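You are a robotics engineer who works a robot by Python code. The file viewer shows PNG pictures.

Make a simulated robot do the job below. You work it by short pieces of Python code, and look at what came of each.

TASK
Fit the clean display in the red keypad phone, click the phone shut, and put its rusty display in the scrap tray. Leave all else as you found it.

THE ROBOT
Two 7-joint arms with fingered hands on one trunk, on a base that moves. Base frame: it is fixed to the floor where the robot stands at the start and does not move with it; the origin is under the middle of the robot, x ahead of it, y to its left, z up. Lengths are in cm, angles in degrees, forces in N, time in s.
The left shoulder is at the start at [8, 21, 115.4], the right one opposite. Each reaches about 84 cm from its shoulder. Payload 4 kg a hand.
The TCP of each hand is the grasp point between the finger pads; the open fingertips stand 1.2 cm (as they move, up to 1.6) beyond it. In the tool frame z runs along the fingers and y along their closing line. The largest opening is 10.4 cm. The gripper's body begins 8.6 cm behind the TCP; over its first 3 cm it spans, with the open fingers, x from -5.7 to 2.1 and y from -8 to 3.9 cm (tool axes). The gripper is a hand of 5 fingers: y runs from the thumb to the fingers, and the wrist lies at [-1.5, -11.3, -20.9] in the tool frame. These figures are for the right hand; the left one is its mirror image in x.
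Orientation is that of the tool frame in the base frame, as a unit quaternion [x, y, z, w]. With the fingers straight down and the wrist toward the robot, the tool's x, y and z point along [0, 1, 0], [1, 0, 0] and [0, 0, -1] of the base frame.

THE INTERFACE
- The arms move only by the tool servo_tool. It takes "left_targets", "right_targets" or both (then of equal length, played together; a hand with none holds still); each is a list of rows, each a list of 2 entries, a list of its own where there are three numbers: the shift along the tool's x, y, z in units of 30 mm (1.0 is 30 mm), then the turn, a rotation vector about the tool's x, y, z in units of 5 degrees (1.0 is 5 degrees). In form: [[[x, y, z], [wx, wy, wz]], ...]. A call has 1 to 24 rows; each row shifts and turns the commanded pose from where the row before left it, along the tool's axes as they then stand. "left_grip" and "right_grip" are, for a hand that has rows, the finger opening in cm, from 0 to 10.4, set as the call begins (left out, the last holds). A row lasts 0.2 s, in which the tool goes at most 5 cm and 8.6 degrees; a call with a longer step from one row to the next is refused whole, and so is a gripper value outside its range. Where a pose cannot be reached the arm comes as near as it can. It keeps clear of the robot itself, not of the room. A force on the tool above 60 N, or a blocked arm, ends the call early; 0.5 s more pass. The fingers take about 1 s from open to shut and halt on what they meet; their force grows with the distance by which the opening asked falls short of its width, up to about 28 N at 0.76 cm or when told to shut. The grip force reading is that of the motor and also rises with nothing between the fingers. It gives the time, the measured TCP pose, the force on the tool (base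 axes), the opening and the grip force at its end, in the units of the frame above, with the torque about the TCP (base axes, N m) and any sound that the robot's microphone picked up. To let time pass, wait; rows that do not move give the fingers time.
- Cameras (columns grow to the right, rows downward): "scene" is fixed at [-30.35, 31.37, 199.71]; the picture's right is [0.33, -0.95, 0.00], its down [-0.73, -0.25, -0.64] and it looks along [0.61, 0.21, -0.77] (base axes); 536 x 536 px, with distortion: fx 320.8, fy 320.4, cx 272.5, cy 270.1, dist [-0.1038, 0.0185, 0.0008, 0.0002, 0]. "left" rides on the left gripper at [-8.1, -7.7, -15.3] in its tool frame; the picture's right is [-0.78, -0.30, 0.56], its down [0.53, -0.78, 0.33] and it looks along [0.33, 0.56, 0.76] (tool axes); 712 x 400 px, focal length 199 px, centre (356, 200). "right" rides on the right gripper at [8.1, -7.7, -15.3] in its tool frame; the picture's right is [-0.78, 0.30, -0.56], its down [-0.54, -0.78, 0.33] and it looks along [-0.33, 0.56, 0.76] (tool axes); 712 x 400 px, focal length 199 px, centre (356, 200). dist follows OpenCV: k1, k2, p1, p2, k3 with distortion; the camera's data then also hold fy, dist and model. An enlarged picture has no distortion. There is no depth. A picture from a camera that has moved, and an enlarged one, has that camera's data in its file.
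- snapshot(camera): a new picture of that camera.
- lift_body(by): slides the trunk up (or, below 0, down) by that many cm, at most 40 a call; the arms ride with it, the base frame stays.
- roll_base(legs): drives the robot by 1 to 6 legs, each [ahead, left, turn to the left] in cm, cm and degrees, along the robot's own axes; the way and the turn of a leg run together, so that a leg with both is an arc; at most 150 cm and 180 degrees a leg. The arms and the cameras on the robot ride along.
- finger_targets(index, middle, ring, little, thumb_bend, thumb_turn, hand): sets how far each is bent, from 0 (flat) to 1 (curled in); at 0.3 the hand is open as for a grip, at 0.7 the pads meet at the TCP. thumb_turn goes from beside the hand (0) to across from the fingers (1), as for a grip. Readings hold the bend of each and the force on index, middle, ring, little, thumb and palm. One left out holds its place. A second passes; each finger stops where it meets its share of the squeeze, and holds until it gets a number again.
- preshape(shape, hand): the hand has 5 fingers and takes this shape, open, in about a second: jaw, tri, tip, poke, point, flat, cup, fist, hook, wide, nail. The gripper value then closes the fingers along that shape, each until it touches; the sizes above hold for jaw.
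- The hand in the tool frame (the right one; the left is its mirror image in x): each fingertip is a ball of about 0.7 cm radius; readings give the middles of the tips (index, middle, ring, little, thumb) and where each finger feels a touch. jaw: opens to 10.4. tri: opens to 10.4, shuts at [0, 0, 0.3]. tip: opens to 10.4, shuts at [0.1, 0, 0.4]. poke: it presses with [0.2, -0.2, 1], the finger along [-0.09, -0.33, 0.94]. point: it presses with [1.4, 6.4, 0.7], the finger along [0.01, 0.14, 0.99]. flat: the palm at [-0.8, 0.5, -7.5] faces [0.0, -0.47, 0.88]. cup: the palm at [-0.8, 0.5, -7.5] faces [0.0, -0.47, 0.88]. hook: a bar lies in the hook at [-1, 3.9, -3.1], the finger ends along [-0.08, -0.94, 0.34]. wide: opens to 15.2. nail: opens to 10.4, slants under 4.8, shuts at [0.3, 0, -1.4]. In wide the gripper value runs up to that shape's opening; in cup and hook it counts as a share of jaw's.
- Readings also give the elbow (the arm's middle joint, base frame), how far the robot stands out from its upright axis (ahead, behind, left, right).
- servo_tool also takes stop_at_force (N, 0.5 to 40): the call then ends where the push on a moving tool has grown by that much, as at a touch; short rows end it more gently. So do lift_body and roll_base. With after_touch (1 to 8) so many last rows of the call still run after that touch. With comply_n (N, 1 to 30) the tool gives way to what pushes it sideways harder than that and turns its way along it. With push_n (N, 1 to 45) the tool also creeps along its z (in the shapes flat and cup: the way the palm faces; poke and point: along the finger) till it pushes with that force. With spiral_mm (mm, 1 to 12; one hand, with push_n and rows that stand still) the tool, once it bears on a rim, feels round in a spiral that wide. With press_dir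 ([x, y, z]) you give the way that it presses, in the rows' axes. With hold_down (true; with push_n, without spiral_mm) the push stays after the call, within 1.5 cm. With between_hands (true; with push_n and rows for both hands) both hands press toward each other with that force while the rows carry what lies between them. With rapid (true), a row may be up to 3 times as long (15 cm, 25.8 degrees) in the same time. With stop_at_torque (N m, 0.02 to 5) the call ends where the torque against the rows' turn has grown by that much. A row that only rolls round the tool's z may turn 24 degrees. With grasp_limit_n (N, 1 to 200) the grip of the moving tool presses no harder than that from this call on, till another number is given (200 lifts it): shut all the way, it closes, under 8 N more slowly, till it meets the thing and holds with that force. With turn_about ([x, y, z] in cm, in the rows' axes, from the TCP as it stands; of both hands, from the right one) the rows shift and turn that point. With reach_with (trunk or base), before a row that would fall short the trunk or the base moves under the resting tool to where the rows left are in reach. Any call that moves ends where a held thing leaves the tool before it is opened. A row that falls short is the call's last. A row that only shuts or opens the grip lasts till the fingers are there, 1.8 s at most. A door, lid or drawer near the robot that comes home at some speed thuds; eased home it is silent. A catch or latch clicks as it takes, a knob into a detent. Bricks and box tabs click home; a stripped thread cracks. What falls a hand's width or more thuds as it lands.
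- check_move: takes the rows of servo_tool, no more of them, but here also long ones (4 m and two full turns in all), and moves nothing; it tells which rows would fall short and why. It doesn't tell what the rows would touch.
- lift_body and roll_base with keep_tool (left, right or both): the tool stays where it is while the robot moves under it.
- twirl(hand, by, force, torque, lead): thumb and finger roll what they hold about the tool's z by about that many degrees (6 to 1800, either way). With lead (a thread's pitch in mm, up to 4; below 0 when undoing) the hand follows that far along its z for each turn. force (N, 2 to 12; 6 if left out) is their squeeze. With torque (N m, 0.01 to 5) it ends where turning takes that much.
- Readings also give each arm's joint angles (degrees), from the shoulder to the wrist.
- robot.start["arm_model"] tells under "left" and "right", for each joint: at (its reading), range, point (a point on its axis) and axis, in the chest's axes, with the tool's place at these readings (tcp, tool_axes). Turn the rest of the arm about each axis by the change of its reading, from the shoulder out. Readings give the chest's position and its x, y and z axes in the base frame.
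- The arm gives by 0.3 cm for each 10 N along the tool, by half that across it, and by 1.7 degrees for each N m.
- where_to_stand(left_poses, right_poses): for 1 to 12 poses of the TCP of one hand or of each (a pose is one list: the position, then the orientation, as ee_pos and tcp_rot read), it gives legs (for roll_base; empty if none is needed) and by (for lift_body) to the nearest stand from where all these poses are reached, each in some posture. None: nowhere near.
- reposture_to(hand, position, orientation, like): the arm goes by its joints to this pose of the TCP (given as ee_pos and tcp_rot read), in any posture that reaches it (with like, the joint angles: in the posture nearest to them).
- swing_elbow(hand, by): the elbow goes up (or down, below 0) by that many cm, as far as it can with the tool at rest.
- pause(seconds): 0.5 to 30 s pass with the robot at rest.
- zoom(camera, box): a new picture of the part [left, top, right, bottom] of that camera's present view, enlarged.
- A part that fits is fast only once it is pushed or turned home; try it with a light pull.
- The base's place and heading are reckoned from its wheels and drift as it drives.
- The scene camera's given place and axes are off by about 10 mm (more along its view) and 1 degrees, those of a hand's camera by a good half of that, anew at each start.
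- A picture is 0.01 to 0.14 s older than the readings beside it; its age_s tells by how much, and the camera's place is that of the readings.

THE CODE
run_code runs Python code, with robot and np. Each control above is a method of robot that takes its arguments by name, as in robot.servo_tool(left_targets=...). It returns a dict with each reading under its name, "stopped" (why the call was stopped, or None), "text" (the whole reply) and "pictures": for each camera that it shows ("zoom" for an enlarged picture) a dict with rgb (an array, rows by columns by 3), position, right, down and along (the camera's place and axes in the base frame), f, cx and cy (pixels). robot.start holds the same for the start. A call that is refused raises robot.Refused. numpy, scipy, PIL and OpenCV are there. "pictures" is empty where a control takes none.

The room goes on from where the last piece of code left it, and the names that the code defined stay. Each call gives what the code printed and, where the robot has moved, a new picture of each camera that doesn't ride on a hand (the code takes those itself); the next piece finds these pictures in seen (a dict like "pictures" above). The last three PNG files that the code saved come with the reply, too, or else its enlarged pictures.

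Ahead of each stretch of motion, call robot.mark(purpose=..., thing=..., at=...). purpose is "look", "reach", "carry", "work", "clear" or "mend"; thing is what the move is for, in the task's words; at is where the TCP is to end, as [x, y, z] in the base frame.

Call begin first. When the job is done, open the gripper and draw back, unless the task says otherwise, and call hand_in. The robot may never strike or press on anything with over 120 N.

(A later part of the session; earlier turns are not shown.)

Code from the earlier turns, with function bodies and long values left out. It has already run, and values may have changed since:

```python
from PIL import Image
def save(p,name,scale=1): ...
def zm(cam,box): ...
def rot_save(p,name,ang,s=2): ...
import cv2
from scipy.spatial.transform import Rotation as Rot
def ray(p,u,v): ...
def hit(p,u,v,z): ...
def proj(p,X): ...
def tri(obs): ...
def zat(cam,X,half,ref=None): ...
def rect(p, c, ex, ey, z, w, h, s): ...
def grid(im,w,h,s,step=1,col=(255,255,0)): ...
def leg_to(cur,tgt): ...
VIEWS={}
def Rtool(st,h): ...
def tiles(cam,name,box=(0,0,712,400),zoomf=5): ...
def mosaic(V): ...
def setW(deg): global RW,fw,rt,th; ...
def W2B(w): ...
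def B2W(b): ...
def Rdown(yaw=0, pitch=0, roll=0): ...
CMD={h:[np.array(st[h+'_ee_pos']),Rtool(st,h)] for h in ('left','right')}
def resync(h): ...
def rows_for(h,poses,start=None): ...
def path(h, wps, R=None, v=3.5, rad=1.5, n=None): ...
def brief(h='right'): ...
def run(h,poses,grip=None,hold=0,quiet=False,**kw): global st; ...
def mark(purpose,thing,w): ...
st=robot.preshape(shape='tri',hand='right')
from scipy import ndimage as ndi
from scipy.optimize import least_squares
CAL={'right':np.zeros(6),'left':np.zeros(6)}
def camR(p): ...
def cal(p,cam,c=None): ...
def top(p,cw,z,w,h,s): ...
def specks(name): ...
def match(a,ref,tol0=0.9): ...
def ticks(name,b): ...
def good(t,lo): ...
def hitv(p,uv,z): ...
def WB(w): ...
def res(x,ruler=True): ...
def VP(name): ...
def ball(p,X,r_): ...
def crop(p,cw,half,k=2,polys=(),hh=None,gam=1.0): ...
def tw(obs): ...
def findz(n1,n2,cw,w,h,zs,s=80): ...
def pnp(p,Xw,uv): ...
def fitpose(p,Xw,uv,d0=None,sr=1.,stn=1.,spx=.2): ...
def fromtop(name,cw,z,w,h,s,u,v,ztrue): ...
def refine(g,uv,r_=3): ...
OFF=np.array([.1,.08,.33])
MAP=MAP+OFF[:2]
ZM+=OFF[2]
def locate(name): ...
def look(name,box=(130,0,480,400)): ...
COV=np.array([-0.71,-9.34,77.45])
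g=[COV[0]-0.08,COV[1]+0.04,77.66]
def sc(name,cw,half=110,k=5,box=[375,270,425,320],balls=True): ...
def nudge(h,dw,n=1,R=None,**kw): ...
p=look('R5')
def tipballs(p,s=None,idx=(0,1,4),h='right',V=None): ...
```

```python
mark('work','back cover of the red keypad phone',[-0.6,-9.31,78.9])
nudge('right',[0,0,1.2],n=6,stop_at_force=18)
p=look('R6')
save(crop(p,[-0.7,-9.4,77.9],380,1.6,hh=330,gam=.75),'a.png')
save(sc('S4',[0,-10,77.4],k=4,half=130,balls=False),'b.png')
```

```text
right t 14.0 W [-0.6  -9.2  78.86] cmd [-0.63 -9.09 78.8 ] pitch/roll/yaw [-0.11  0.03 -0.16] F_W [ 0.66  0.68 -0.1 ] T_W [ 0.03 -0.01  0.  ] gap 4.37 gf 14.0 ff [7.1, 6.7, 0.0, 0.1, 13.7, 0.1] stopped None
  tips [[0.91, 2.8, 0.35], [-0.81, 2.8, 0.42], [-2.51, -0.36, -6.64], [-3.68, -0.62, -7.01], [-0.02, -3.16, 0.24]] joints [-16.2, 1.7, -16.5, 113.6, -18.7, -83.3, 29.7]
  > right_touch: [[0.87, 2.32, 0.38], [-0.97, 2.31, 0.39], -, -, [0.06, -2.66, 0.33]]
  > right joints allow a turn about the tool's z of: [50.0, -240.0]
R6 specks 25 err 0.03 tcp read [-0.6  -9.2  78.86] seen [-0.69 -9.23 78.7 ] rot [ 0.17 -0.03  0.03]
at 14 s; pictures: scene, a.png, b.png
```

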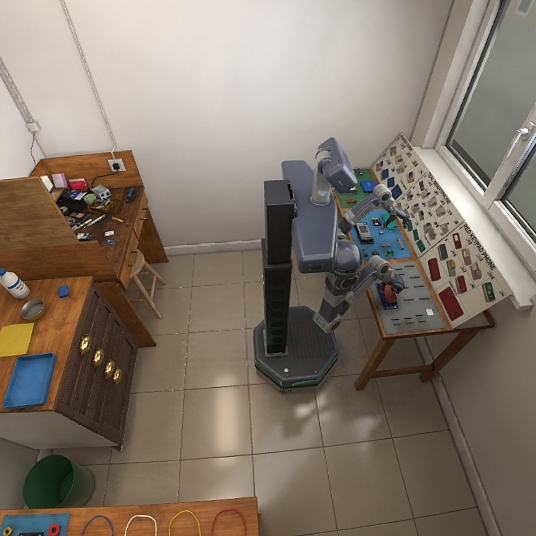

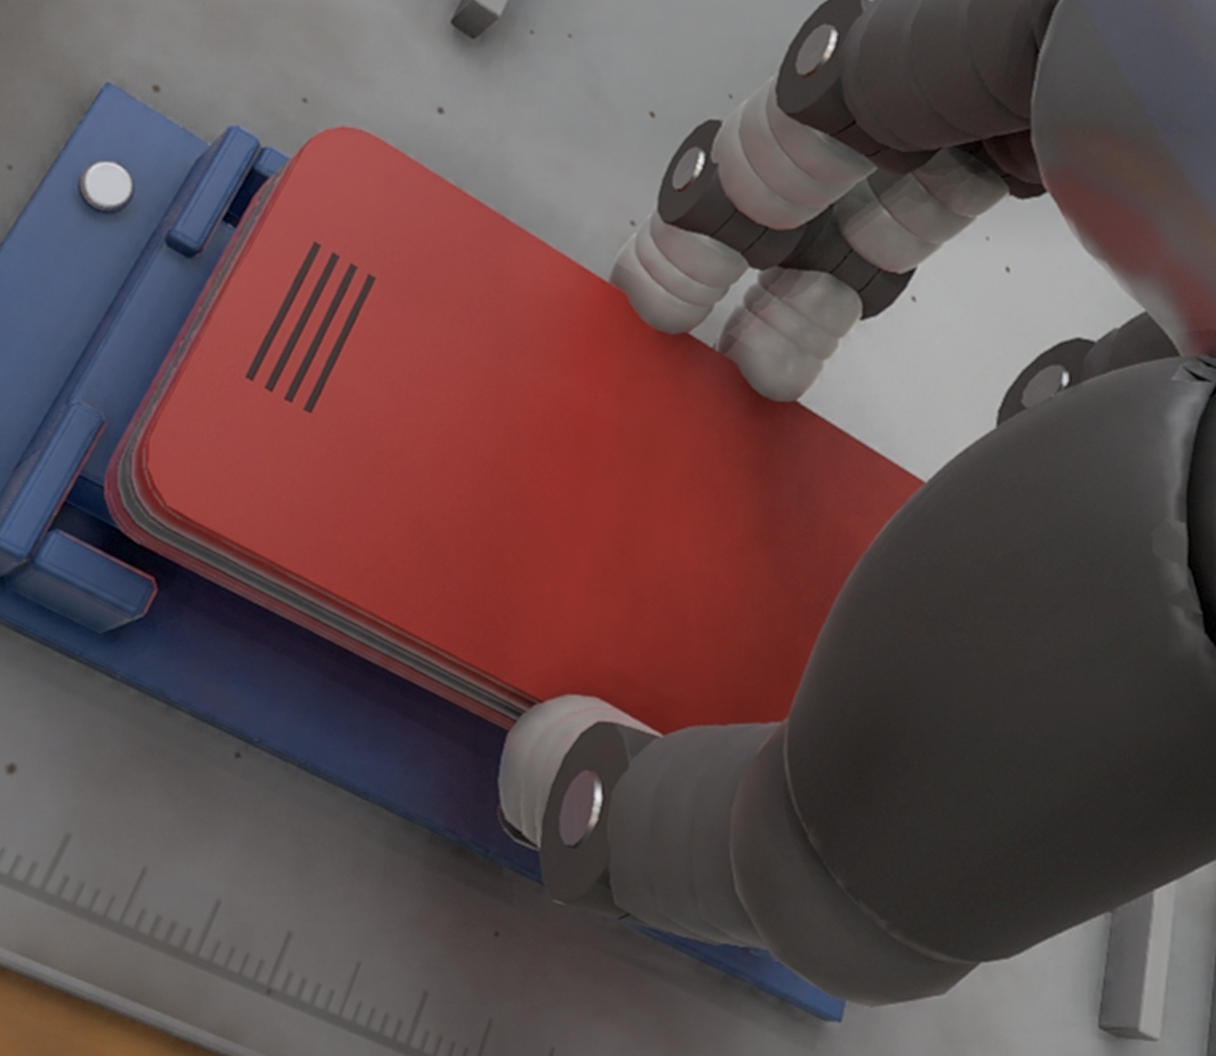

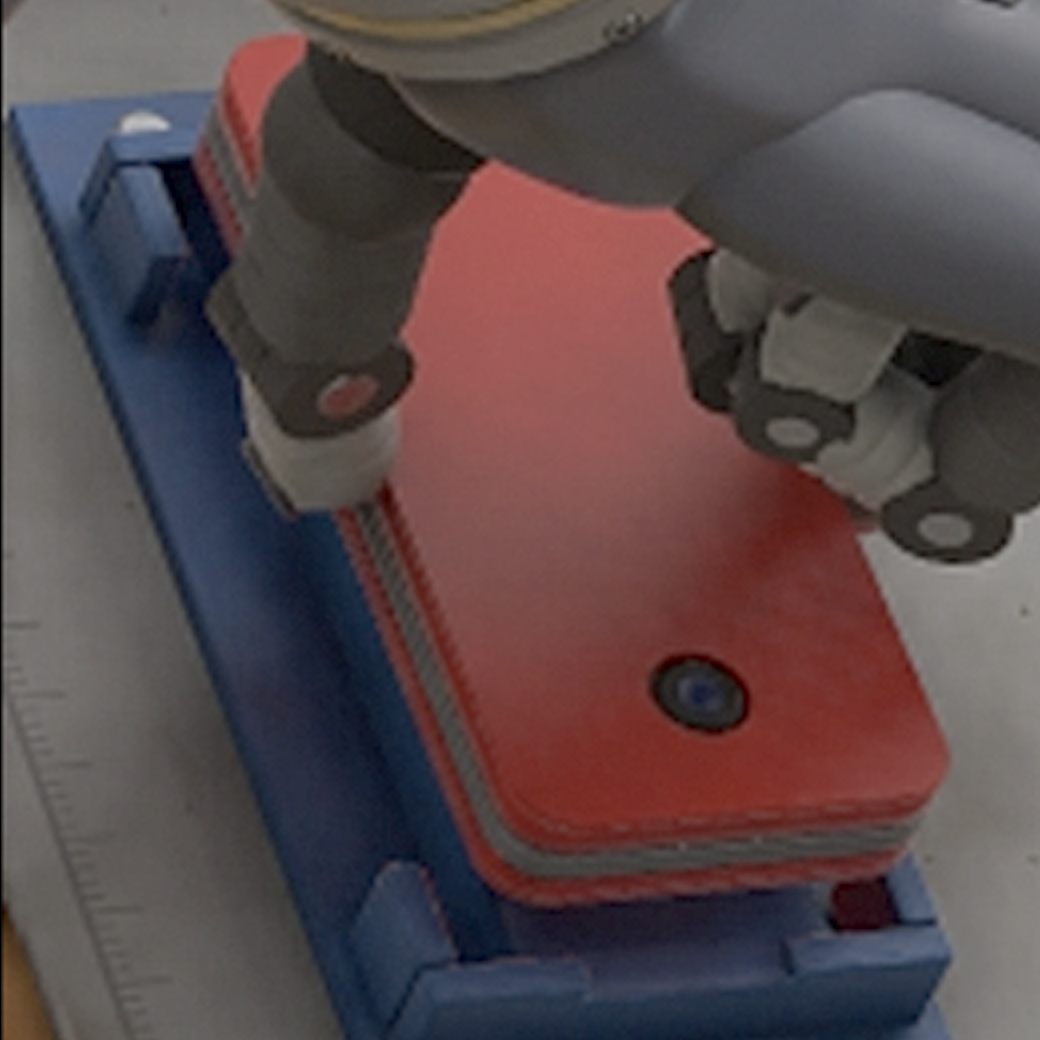

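```python
def samp(p,Xw):
    sh=Xw.shape[:-1]; uv=proj(p,WB(Xw.reshape(-1,3))).astype(np.float32)
    if '_f' not in p: p['_f']=cv2.GaussianBlur(np.sqrt(p['rgb'].astype(np.float32)),(0,0),.7)
    out=np.stack([ndi.map_coordinates(p['_f'][...,c],[uv[:,1],uv[:,0]],order=1,mode='nearest') for c in range(3)],-1)
    return out.reshape(sh+(3,))
DS=0.01
def profiles(p,X,N,T,half):
    s=np.arange(-half,half+1)*DS; t=np.array([-.06,-.03,0,.03,.06])
    P=X[:,None,None,:]+N[:,None,None,:]*s[None,:,None,None]+T[:,None,None,:]*t[None,None,:,None]
    return np.gradient(samp(p,P).mean(2),axis=1)
def model_from_lines(p,segs,step=.15,half=7):
    X=[];N=[];T=[]
    for a,b in segs:
        a=np.array(a,float);b=np.array(b,float);L=np.linalg.norm(b-a);t=(b-a)/L;n=np.array([t[1],-t[0],0])
        for k in np.linspace(0,1,max(1,int(L/step)+1)): X.append(a+(b-a)*k);N.append(n);T.append(t)
    X,N,T=map(np.array,(X,N,T)); return dict(X=X,N=N,T=T,P=profiles(p,X,N,T,half),half=half)
def model_auto(p,cw,z,w,h,maskf=None,thr=.12,half=7,dist=12):
    s=100; im=np.sqrt(top(p,cw,z,w,h,s).astype(np.float32)); im=cv2.GaussianBlur(im,(0,0),1.5)
    gx=cv2.Sobel(im,cv2.CV_32F,1,0)/8;gy=cv2.Sobel(im,cv2.CV_32F,0,1)/8
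    a,b,c=[cv2.GaussianBlur(v.sum(2),(0,0),2) for v in (gx*gx,gx*gy,gy*gy)]
    lam=(a+c)/2+np.hypot((a-c)/2,b); coh=np.hypot((a-c)/2,b)/np.maximum((a+c)/2,1e-9); ang=.5*np.arctan2(2*b,a-c); m=np.sqrt(lam)*(coh>.7)
    X=[];N=[];T=[]; ys,xs=np.where(m>thr); o=np.argsort(-m[ys,xs]); used=np.zeros(m.shape,np.uint8)
    for y,x in zip(ys[o],xs[o]):
        if used[y,x]: continue
        W_=np.array([cw[0]+(x-w*s/2)/s,cw[1]-(y-h*s/2)/s,z]); cv2.circle(used,(int(x),int(y)),dist,1,-1)
        if maskf and not maskf(W_): continue
        n=np.array([np.cos(ang[y,x]),-np.sin(ang[y,x]),0]); X.append(W_);N.append(n);T.append([-n[1],n[0],0])
    X,N,T=map(np.array,(X,N,T)); return dict(X=X,N=N,T=T,P=profiles(p,X,N,T,half),half=half)
def mjoin(*ms): return dict({k:np.concatenate([m[k] for m in ms]) for k in 'XNTP'},half=ms[0]['half'])
def mv(X,c,x): return (X-c)@Rot.from_rotvec(x[3:],degrees=True).as_matrix().T+c+x[:3]
def track(m,c,p,x0,sig=(1,1,1,5,5,5),rng=(30,12,6,4),ncc=.8,show=None):
    x=np.array(x0,float); x0=x.copy(); c=np.array(c,float); h=m['half']; A=m['P'].reshape(len(m['X']),-1); A=A/np.linalg.norm(A,axis=1,keepdims=True)
    for r_ in rng:
        Rm=Rot.from_rotvec(x[3:],degrees=True).as_matrix(); X=mv(m['X'],c,x);N=m['N']@Rm.T;T=m['T']@Rm.T
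        Q=profiles(p,X,N,T,h+r_); sc_=[]
        for k in range(2*r_+1):
            B=Q[:,k:k+2*h+1].reshape(len(X),-1); nb=np.linalg.norm(B,axis=1); sc_.append((A*B).sum(1)/(nb+.04))
        sc_=np.array(sc_).T; k=(sc_-0.15*((np.arange(2*r_+1)-r_)/r_)**2).argmax(1); kk=np.clip(k,1,2*r_-1); I=np.arange(len(X))
        y0,y1,y2=sc_[I,kk-1],sc_[I,kk],sc_[I,kk+1]; den=y0-2*y1+y2; d=(kk-r_+np.clip(.5*(y0-y2)/np.where(den<-1e-6,den,-1),-1,1))*DS
        ok=(y1>ncc)&(k==kk); Y=(X+N*d[:,None])[ok]; uv=proj(p,WB(Y)); t=proj(p,WB(Y+T[ok]*.05))-uv; n=np.c_[t[:,1],-t[:,0]]; n/=np.linalg.norm(n,axis=1,keepdims=True)
        f=lambda x:np.r_[((proj(p,WB(mv(m['X'][ok],c,x)))-uv)*n).sum(1)/max(.5,r_/8),(x-x0)/np.array(sig)]
        so=least_squares(f,x,loss='cauchy'); x=so.x
    e=np.abs(so.fun[:-6])*.5; sd=np.sqrt(np.diag(np.linalg.inv(so.jac.T@so.jac)))
    print('  track: used %d/%d inl %d med %.2fpx'%(ok.sum(),len(ok),(e<1).sum(),np.median(e)),'shift',x[:3],'rot',x[3:],'sd',sd)
    if show:
        uv=proj(p,WB(mv(m['X'],c,x))); half=max(np.ptp(uv[:,0]),np.ptp(uv[:,1]))/2+70; q=crop(p,c+x[:3],half,550/half,gam=.75); im=q['rgb'].copy()
        for u,o in zip(proj(q,WB(mv(m['X'],c,x))),ok): cv2.circle(im,(int(u[0]),int(u[1])),2,(0,255,0) if o else (0,0,255),-1)
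        Image.fromarray(im).save(show)
    return x
p=VP('R2')
mCov=model_auto(p,COV[:2],77.45,12,5.6,maskf=lambda w:(w[1]>COV[1]-2.3 and w[0]<COV[0]+5.4 and (w[0]>COV[0]-5.3 or w[1]>COV[1]+2.0) and not (w[0]>COV[0]+3.3 and w[1]<COV[1]-.8) and (w[0]>COV[0]-4.9 or abs(w[1]-COV[1])<1.2)) or (w[0]<COV[0]+1.5 and abs(w[1]-COV[1]+2.52)<.05 and w[0]>COV[0]-5),thr=.06)
print(len(mCov['X']))
for n,x0 in (('R2',[0]*6),('R4',[0]*6),('R5',[0]*6),('R6',[-.1,.08,1,0,0,0])):
    print(n); xx=track(mCov,COV,VP(n),x0,show='a.png')
Image.fromarray(grid(top(VP('R6'),(-5.5,-9.34),76.2,6,8,140),6,8,140,.5)).save('b.png')
```

```text
334
R2
  track: used 329/334 inl 329 med 0.02px shift [ 0.  0. -0.] rot [-0.03 -0.02 -0.01] sd [0.   0.   0.01 0.12 0.1  0.04]
R4
  track: used 238/334 inl 238 med 0.06px shift [-0.   -0.01  0.01] rot [-0.05 -0.05 -0.04] sd [0.01 0.02 0.04 0.28 0.13 0.07]
R5
  track: used 212/334 inl 211 med 0.06px shift [-0.01  0.02  0.03] rot [ 0.08 -0.18 -0.03] sd [0.01 0.02 0.04 0.29 0.16 0.09]
R6
  track: used 181/334 inl 178 med 0.07px shift [-0.23 -0.04  1.24] rot [ 0.26 -1.17  0.07] sd [0.01 0.02 0.05 0.4  0.18 0.1 ]
at 14 s; pictures: a.png, b.png
```

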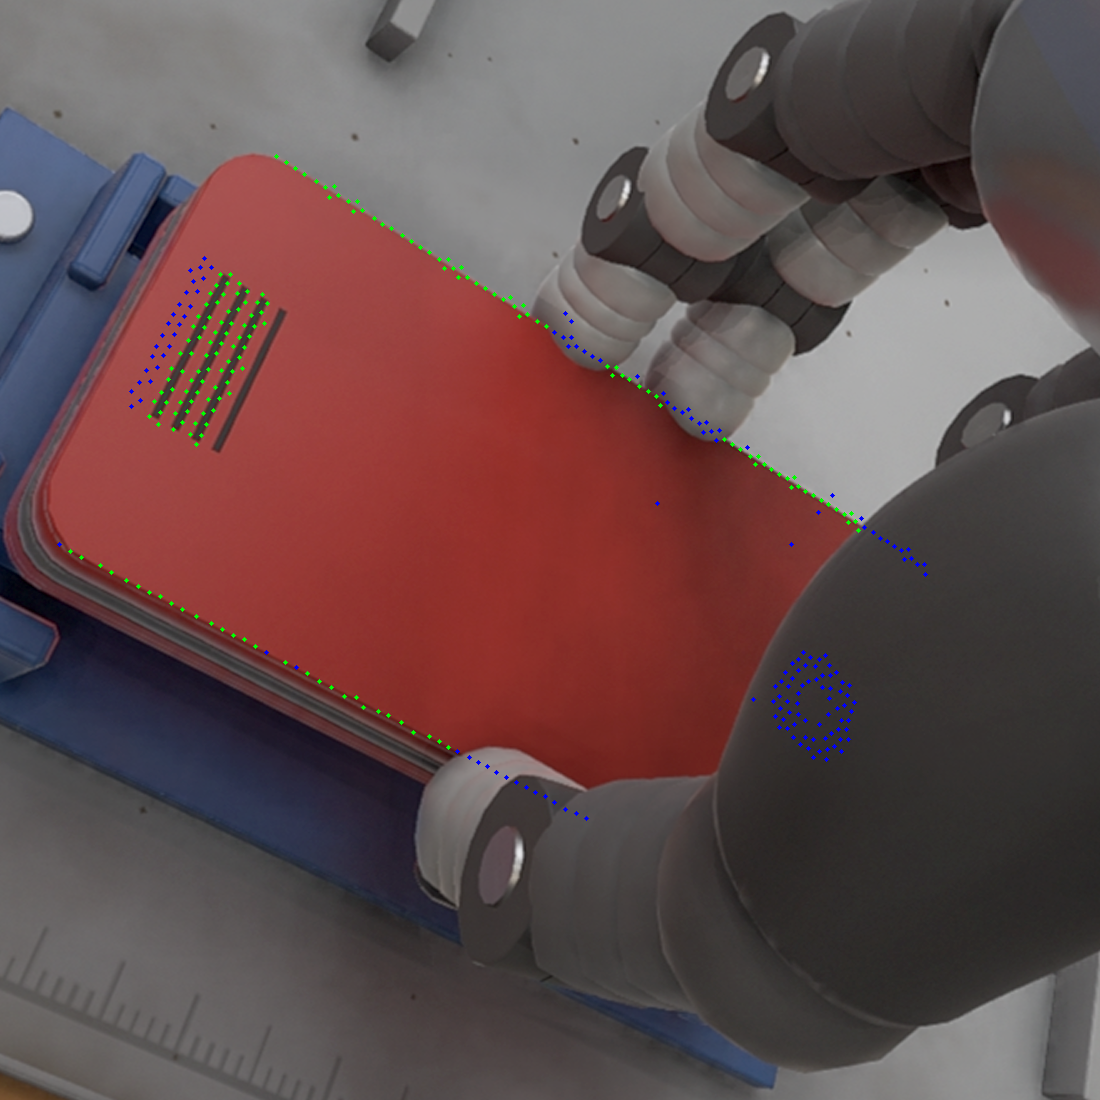

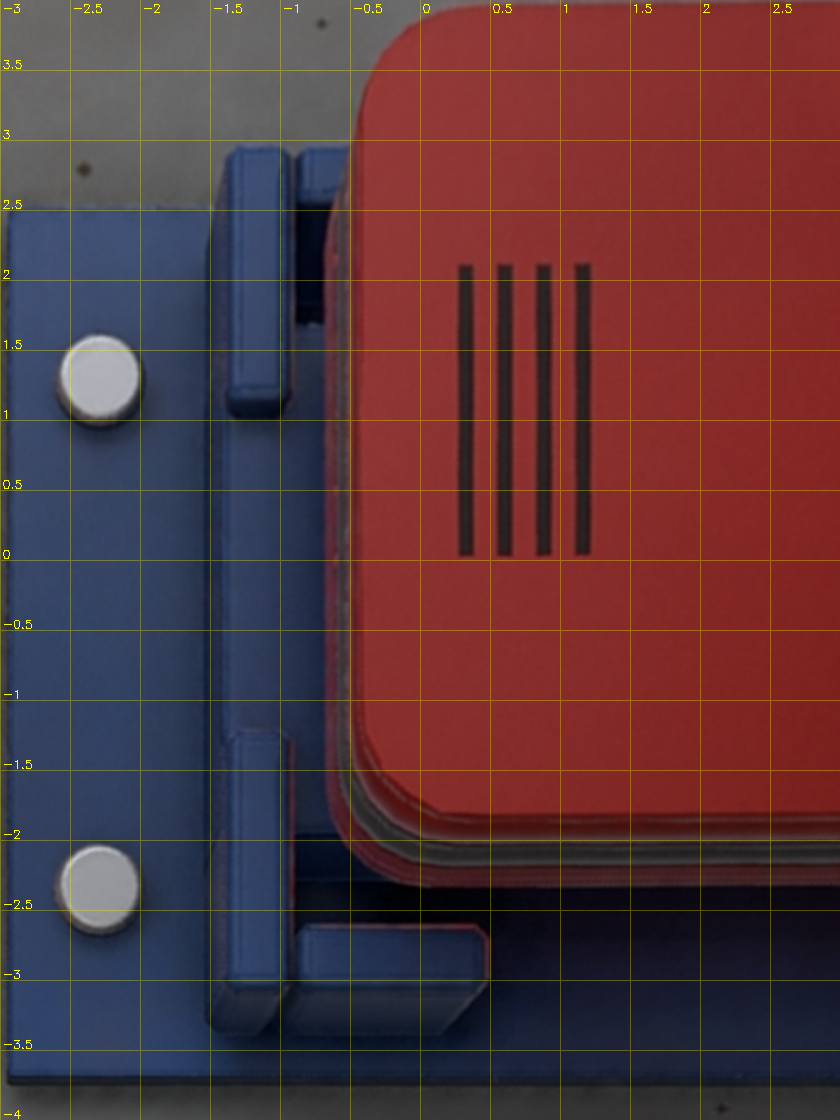

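```python
xx=track(mCov,COV,VP('R6'),[0.0,0,1.1,0,0,0],rng=(12,6,4),show='a.png')
for n in ('R3','R4','R5','R6'):
    V=VIEWS[n]; p=VP(n); print(n,B2W(p['position']),B2W(V['p']['position']),V['d'],V['tcp'],B2W(V['st']['right_ee_pos']), Rot.from_matrix(RW.T@V['R']@np.diag([-1,1,-1.])).as_euler('xyz',degrees=True))
    print('   cam in tool',Rtool(V['st'],'right').T@(V['p']['position']-V['st']['right_ee_pos']))
a=VIEWS['R5']['p']['rgb'][850:1450,1250:2000]; b=VIEWS['R6']['p']['rgb'][850:1450,1250:2000]
im=np.dstack([a[...,0],b[...,0],b[...,0]]); Image.fromarray(np.clip(im*1.5,0,255).astype(np.uint8)).resize((1350,1080),Image.LANCZOS).save('b.png')
```

```text
track: used 204/334 inl 203 med 0.05px shift [ 0.01 -0.04  1.24] rot [ 0.26 -1.14  0.08] sd [0.01 0.02 0.04 0.3  0.16 0.09]
R3 [ -9.2  -17.19  93.49] [ -8.91 -17.12  93.19] [-0.03  0.12 -0.05 -0.26  0.03  0.05] [-0.87 -9.59 77.62] [-0.74 -9.52 77.79] [-0.08 -0.1  -0.18]
   cam in tool [  8.16  -7.65 -15.38]
R4 [ -9.09 -16.9   93.5 ] [ -8.84 -16.92  93.14] [-0.04  0.08 -0.   -0.18 -0.04  0.07] [-0.77 -9.25 77.77] [-0.66 -9.26 77.9 ] [-0.21 -0.03 -0.2 ]
   cam in tool [  8.17  -7.74 -15.2 ]
R5 [ -9.02 -16.83  93.34] [ -8.84 -16.77  92.89] [-0.02  0.07 -0.09 -0.1   0.04 -0.03] [-0.59 -9.31 77.69] [-0.55 -9.24 77.72] [-0.12 -0.08 -0.13]
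   cam in tool [  8.27  -7.58 -15.15]
R6 [ -9.02 -16.88  94.56] [ -8.81 -16.81  94.25] [ 0.14  0.11  0.02 -0.2   0.07  0.07] [-0.69 -9.23 78.7 ] [-0.6  -9.2  78.86] [ 0.06 -0.01 -0.13]
   cam in tool [  8.2   -7.66 -15.37]
at 14 s; pictures: a.png, b.png
```

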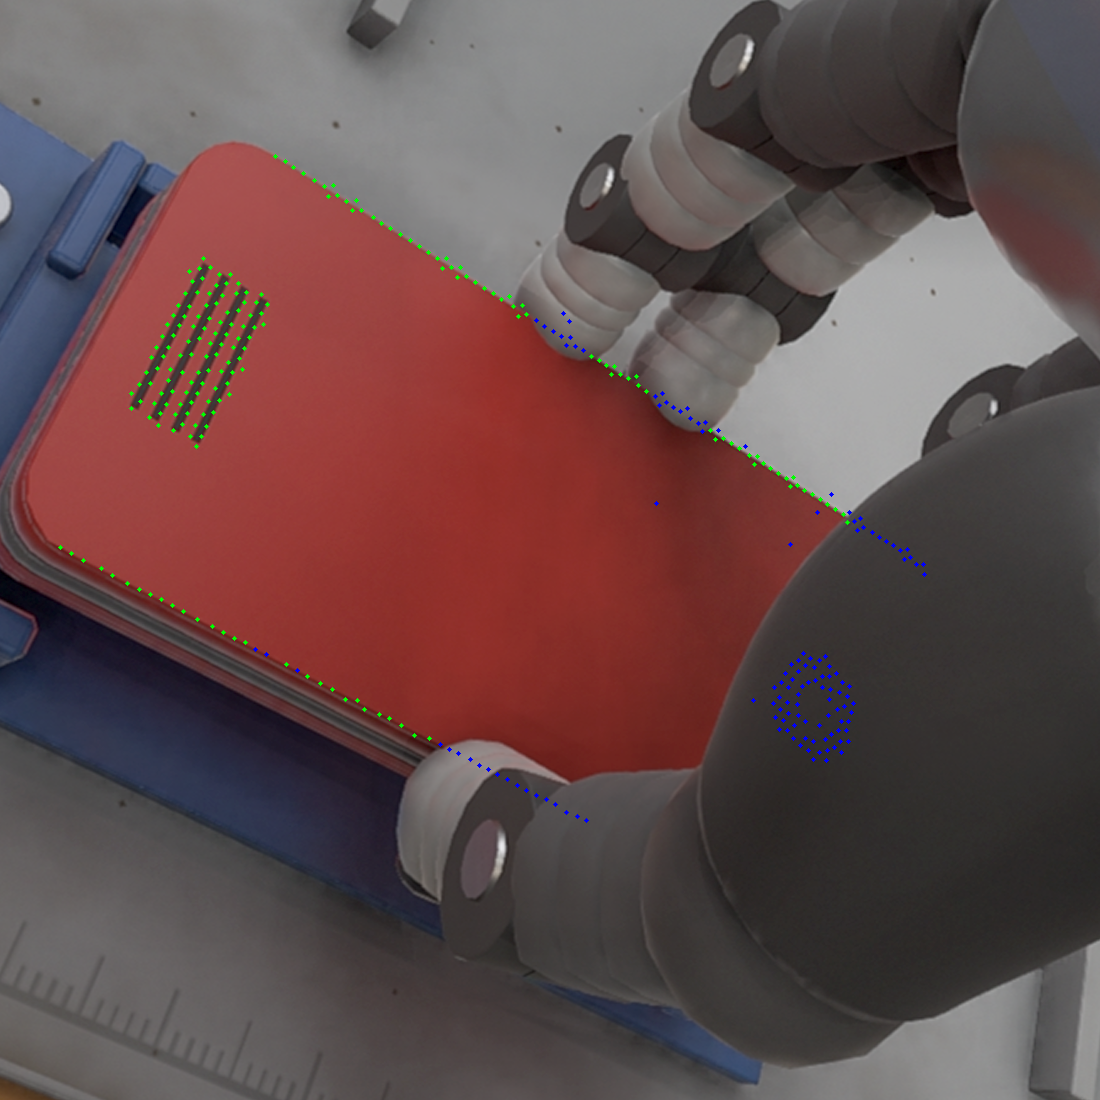

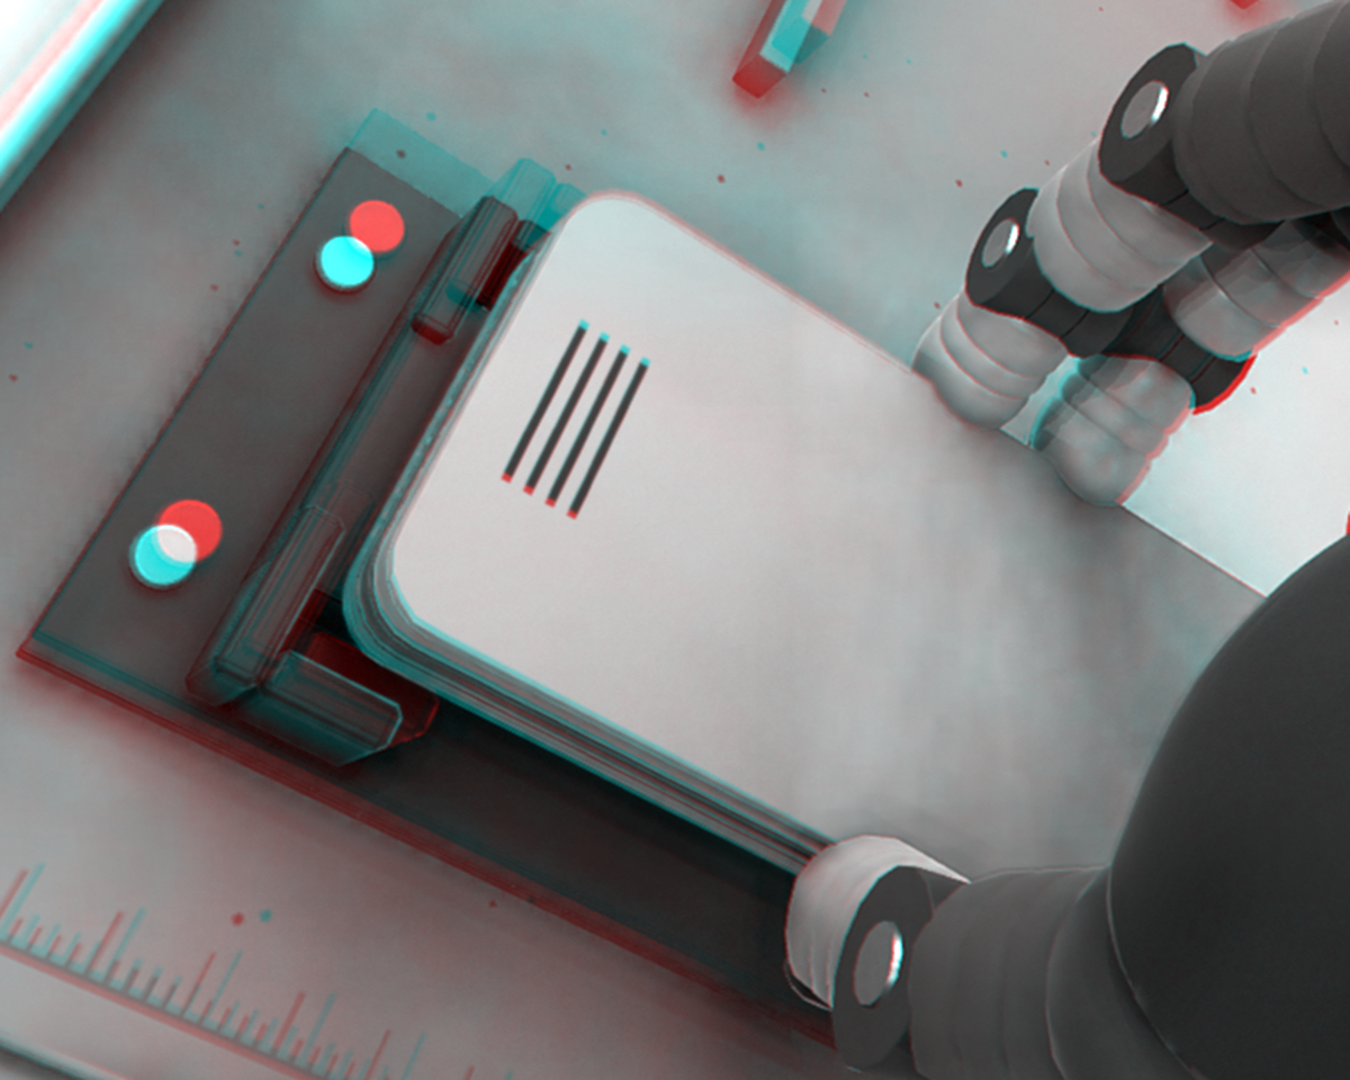

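```python
p=VP('R2'); Rt=Rtool(VIEWS['R2']['st'],'right')
RC={'right':np.mean([Rtool(VIEWS[n]['st'],'right').T@camR(cal(VIEWS[n]['p'],'right')) for n in ('R1','R2','R3','R4','R5','R6')],0)}
U,_,Vt=np.linalg.svd(RC['right']); RC['right']=U@Vt
TC={'right':(camR(p)@RC['right'].T).T@(p['position']-np.array(VIEWS['R2']['st']['right_ee_pos']))}; print(TC)
def eul(R): return Rot.from_matrix(RW.T@R@np.diag([-1,1,-1.])).as_euler('xyz',degrees=True)
def locate(name):
    V=VIEWS[name]; V['d']=np.zeros(6); sp=specks(name); V['sp']=sp
    i,j,d=match(sp,MAP,0.5); h=V['cam']; c=CAL[h]
    dd,e=fitpose(V['p'],np.c_[MAP[j],np.full(len(j),ZM)],sp[i,2:],c,sr=.2,stn=.2,spx=.1); V['d']=dd-c; V['obs']=(j,sp[i,2:])
    p1=VP(name); V['R']=camR(p1)@RC[h].T; V['tcp']=B2W(p1['position']-V['R']@TC[h])
    print(name,'specks',len(i),'err %.2f'%e,'tcp read',B2W(V['st'][h+'_ee_pos']),'seen',V['tcp'],'eul',eul(V['R']))
for n in ('R1','R2','R3','R4','R5','R6'): locate(n)
def look(name,box=(130,0,480,330)):
    mosaic(tiles('right',name,box=box)); locate(name); return VP(name)
mark('mend','red keypad phone',[-0.6,-9.14,77.72])
nudge('right',[-0.01,0.04,-0.4],n=1,quiet=True)
nudge('right',[0,0,-1.0],n=7,stop_at_force=2.5)
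p=look('R7'); xx=track(mCov,COV,p,[0,0,VIEWS['R7']['tcp'][2]-77.75,0,0,0],rng=(12,6,4),show='a.png')
save(sc('S5',[0,-10,77.4],k=3,half=130,balls=False),'b.png')
```

```text
{'right': array([  8.4 ,  -7.74, -15.59])}
R1 specks 49 err 0.02 tcp read [ 9.5  -1.47 96.69] seen [ 9.63 -1.35 96.89] eul [-0.11 -0.07 -0.15]
R2 specks 32 err 0.03 tcp read [ 0.01 -9.44 82.01] seen [ 0.01 -9.44 82.01] eul [-0.06 -0.03 -0.16]
R3 specks 26 err 0.03 tcp read [-0.74 -9.52 77.79] seen [-0.76 -9.49 77.9 ] eul [-0.09 -0.05 -0.16]
R4 specks 26 err 0.04 tcp read [-0.66 -9.26 77.9 ] seen [-0.65 -9.21 77.9 ] eul [-0.15 -0.05 -0.15]
R5 specks 26 err 0.04 tcp read [-0.55 -9.24 77.72] seen [-0.58 -9.14 77.74] eul [-0.1  -0.04 -0.16]
R6 specks 25 err 0.03 tcp read [-0.6  -9.2  78.86] seen [-0.59 -9.18 78.97] eul [-0.08 -0.03 -0.17]
right t 16.9 W [-0.56 -9.11 77.77] cmd [-0.56 -9.11 77.77] pitch/roll/yaw [-0.14 -0.09 -0.16] F_W [-0.3  -0.63 -0.3 ] T_W [-0.01  0.    0.  ] gap 4.3 gf 14.0 ff [7.2, 6.6, 0.0, 0.0, 13.7, 0.1] stopped stopped in row 7 (right hand): the force on the tool changed by as much as was asked; the commanded pose now lies on the row's line, as far along as the tool got
  tips [[0.96, 2.67, 0.35], [-0.81, 2.8, 0.42], [-2.51, -0.36, -6.64], [-3.68, -0.62, -7.01], [-0.11, -3.19, 0.27]] joints [-16.2, 0.7, -16.5, 112.0, -19.0, -80.9, 30.3]
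  > right_touch: [[0.86, 2.27, 0.36], [-0.92, 2.38, 0.41], -, -, [-0.13, -2.71, 0.3]]
  > right joints allow a turn about the tool's z of: [60.0, -240.0]
  > stopped in row 7 (right hand): the force on the tool changed by as much as was asked; the commanded pose now lies on the row's line, as far along as the tool got
R7 specks 23 err 0.03 tcp read [-0.56 -9.11 77.77] seen [-0.65 -9.13 77.78] eul [-0.11 -0.06 -0.2 ]
  track: used 209/334 inl 207 med 0.06px shift [-0.03 -0.01  0.03] rot [-0.07 -0.29  0.39] sd [0.01 0.02 0.04 0.29 0.16 0.09]
at 17 s; pictures: scene, a.png, b.png
```

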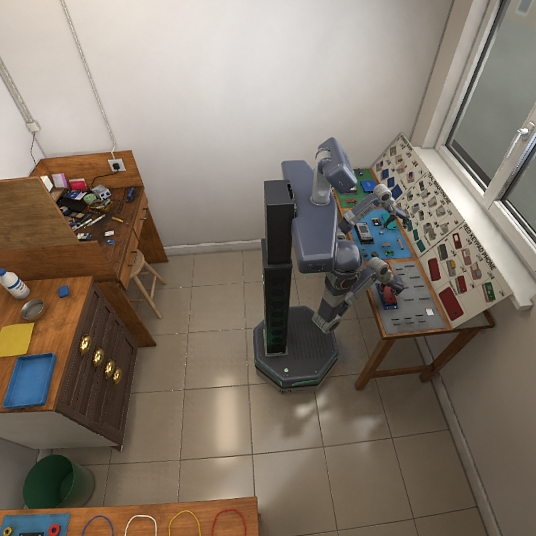

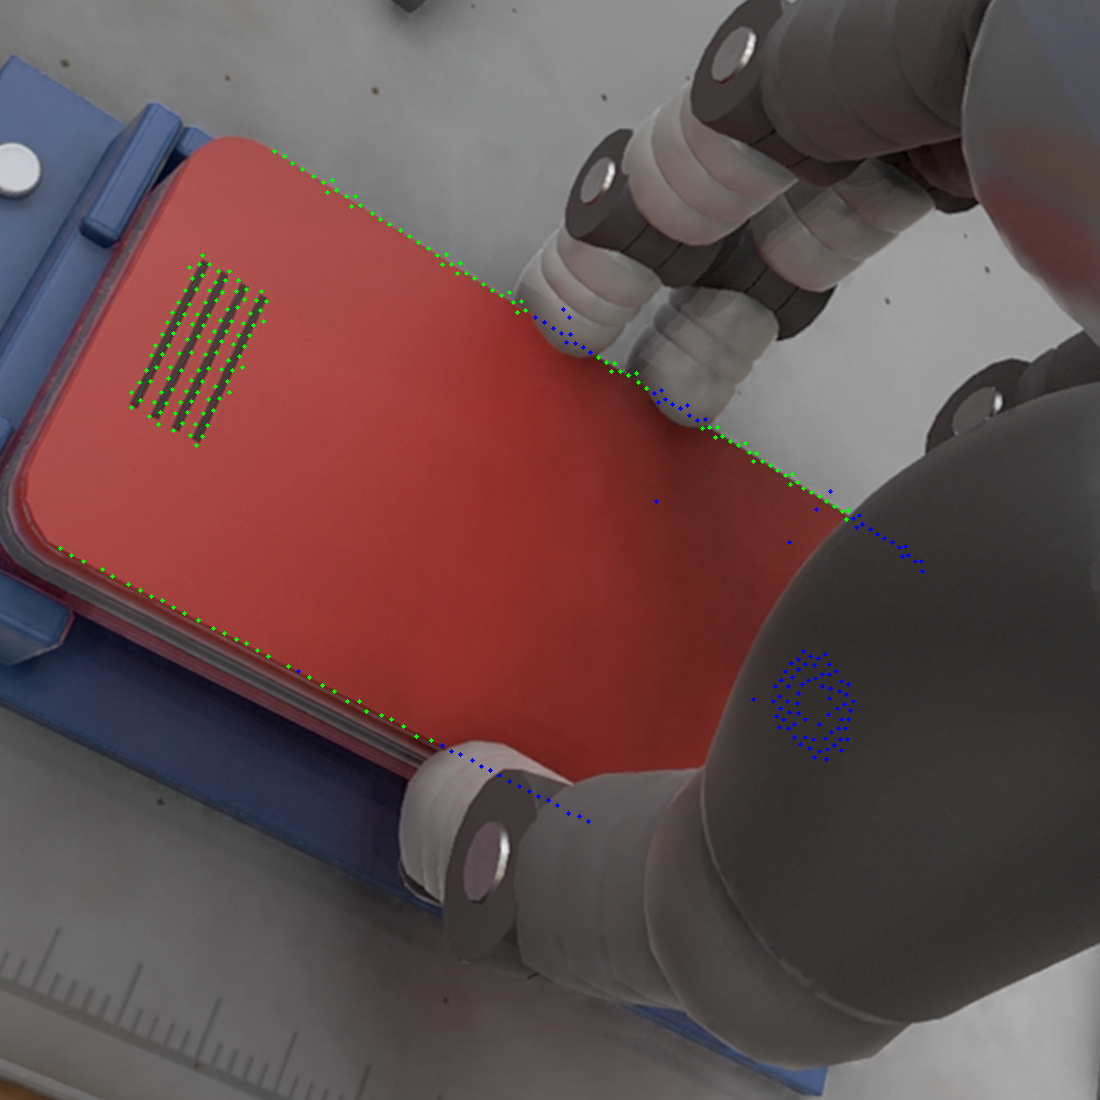

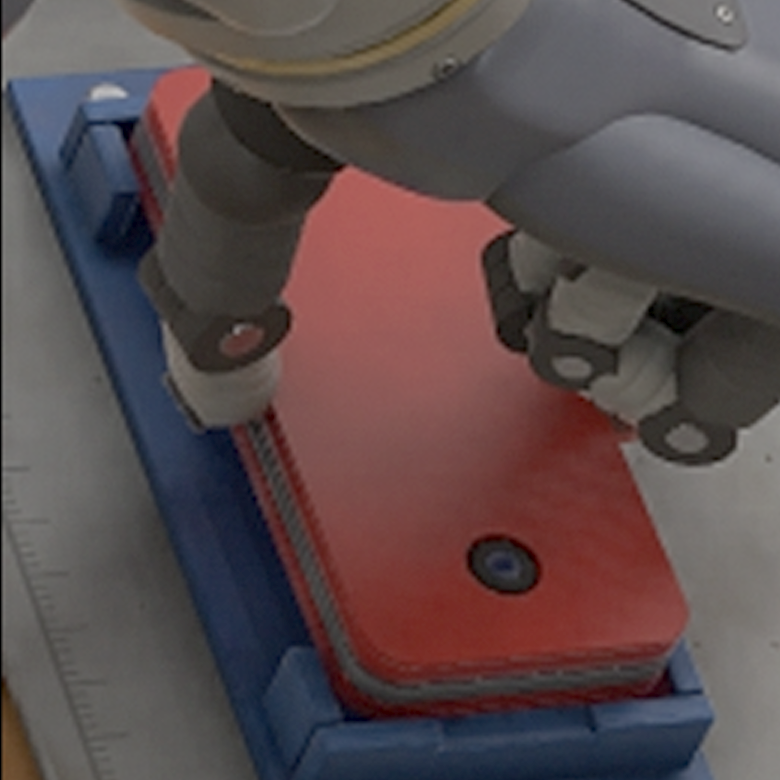

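```python
def Rleft(theta,yaw,roll=0):
    # tool z pitched theta below the horizontal, heading yaw (left +), rolled about tool z
    return Rdown(yaw=yaw,pitch=90-theta)@Rot.from_euler('z',roll,degrees=True).as_matrix()
TIPL=np.array([-1.4,6.3,0.0])
def left_pose(tipw,R): return B2W(W2B(tipw)-R@TIPL)
resync('left'); print(B2W(CMD['left'][0]),eul(CMD['left'][1]))
for theta,yaw,roll in ((42,0,0),(42,-15,0),(42,-25,0),(50,-20,0)):
    R=Rleft(theta,yaw,roll); w=left_pose([-3.2,-12.3,76.1],R)
    print('\n',theta,yaw,roll,'tcp',w,'finger dir',RW.T@R@[0,.14,.99],'wrist',B2W(W2B(w)+R@[1.5,-11.3,-20.9]),'cam',B2W(W2B(w)+R@[-8.1,-7.7,-15.3]))
    w0=left_pose([-8,-20,80],R)
    poses=path('left',[[-27,-14,88],w0,w],R,rad=8,n=22)
    c=robot.check_move(left_targets=rows_for('left',poses)); print(c['text'])
```

```text
[-32.62   1.4   88.21] [-0.14 -0.09 -0.05]

 42 0 0 tcp [ -4.6  -16.52  71.42] finger dir [-0.    0.83 -0.56] wrist [ -6.1  -39.61  77.01] cam [  3.5  -33.04  75.93]
every row is in reach
left fingertips at the last pose, as now bent (base frame): [[72.2, 15.0, 75.5], [73.8, 15.6, 75.5], [75.2, 16.5, 75.9], [75.9, 18.6, 76.9], [69.4, 22.4, 66.9]]

 42 -15 0 tcp [ -5.64 -16.01  71.42] finger dir [ 0.21  0.8  -0.56] wrist [-13.07 -37.93  77.01] cam [ -2.1  -34.07  75.93]
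every row is in reach
left fingertips at the last pose, as now bent (base frame): [[72.3, 14.8, 75.5], [74.0, 15.0, 75.5], [75.7, 15.5, 75.9], [76.8, 17.4, 76.9], [71.5, 22.7, 66.9]]

 42 -25 0 tcp [ -6.25 -15.53  71.42] finger dir [ 0.35  0.75 -0.56] wrist [-17.37 -35.82  77.01] cam [ -5.89 -33.93  75.93]
every row is in reach
left fingertips at the last pose, as now bent (base frame): [[72.4, 14.7, 75.5], [74.1, 14.5, 75.5], [75.8, 14.8, 75.9], [77.2, 16.4, 76.9], [72.9, 22.6, 66.9]]

 50 -20 0 tcp [ -6.17 -16.36  72.05] finger dir [ 0.25  0.7  -0.67] wrist [-15.13 -36.6   80.8 ] cam [ -3.94 -33.91  78.82]
every row is in reach
left fingertips at the last pose, as now bent (base frame): [[72.3, 14.8, 75.5], [74.0, 14.8, 75.5], [75.7, 15.2, 75.9], [77.1, 16.8, 77.2], [72.1, 23.8, 68.1]]
at 17 s; pictures: scene
```

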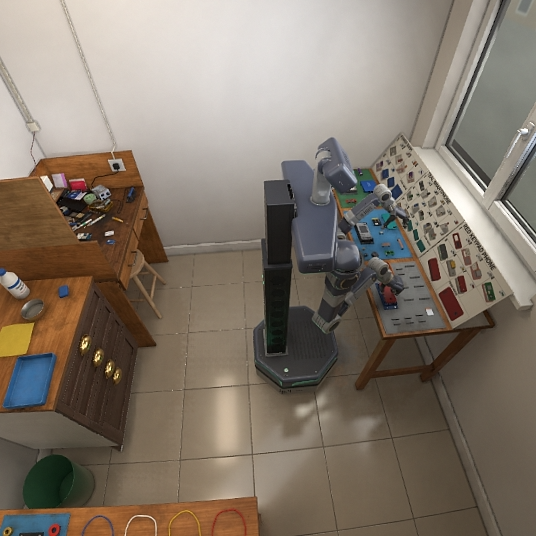

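```python
mark('reach','front shell of the red keypad phone',left_pose([-3.2,-13.6,76.1],Rleft(42,-10)))
st=robot.preshape(shape='point',hand='left'); brief('left'); print(st['left_bend'])
pl=mosaic(tiles('left','L2',box=(130,80,480,380))); VIEWS['L2']['d']=np.zeros(6); pl=VP('L2')
Rt=Rtool(st,'left'); T=np.array(st['left_ee_pos'])
save(crop(pl,B2W(T+Rt@[0,2,-4]),480,1.3,tipballs(pl,idx=range(5),h='left'),hh=400,gam=.7),'a.png')
Image.fromarray(grid(top(VP('R1'),(0,-14),ZM-.15,20,10,50),20,10,50)).save('b.png')
VIEWS['S6']=dict(p=zm('scene',[355,170,425,240]),cam='scene'); pS=VP('S6')
save(crop(pS,B2W(T+Rt@[0,2,-4]),160,3,tipballs(pS,idx=range(5),h='left'),gam=.7),'c.png')
```

```text
left t 18.5 W [-32.61   1.39  88.22] cmd [-32.62   1.4   88.21] pitch/roll/yaw [-0.14 -0.09 -0.05] F_W [-0.41  0.31 -0.6 ] T_W [-0.05  0.02 -0.01] gap 0.03 gf 0.0 ff [0.1, 0.0, 0.1, 0.0, 0.0, 0.0] stopped None
  tips [[-1.42, 6.21, 0.24], [0.91, -0.84, -5.63], [2.51, -1.04, -5.61], [3.65, -1.13, -6.06], [-1.96, 3.17, -2.61]] joints [12.2, 26.5, -0.7, 105.7, 7.2, -95.7, -8.4]
[0.27, 0.99, 0.97, 0.96, 1.0, 0.61]
at 18 s; pictures: scene, a.png, b.png, c.png
```

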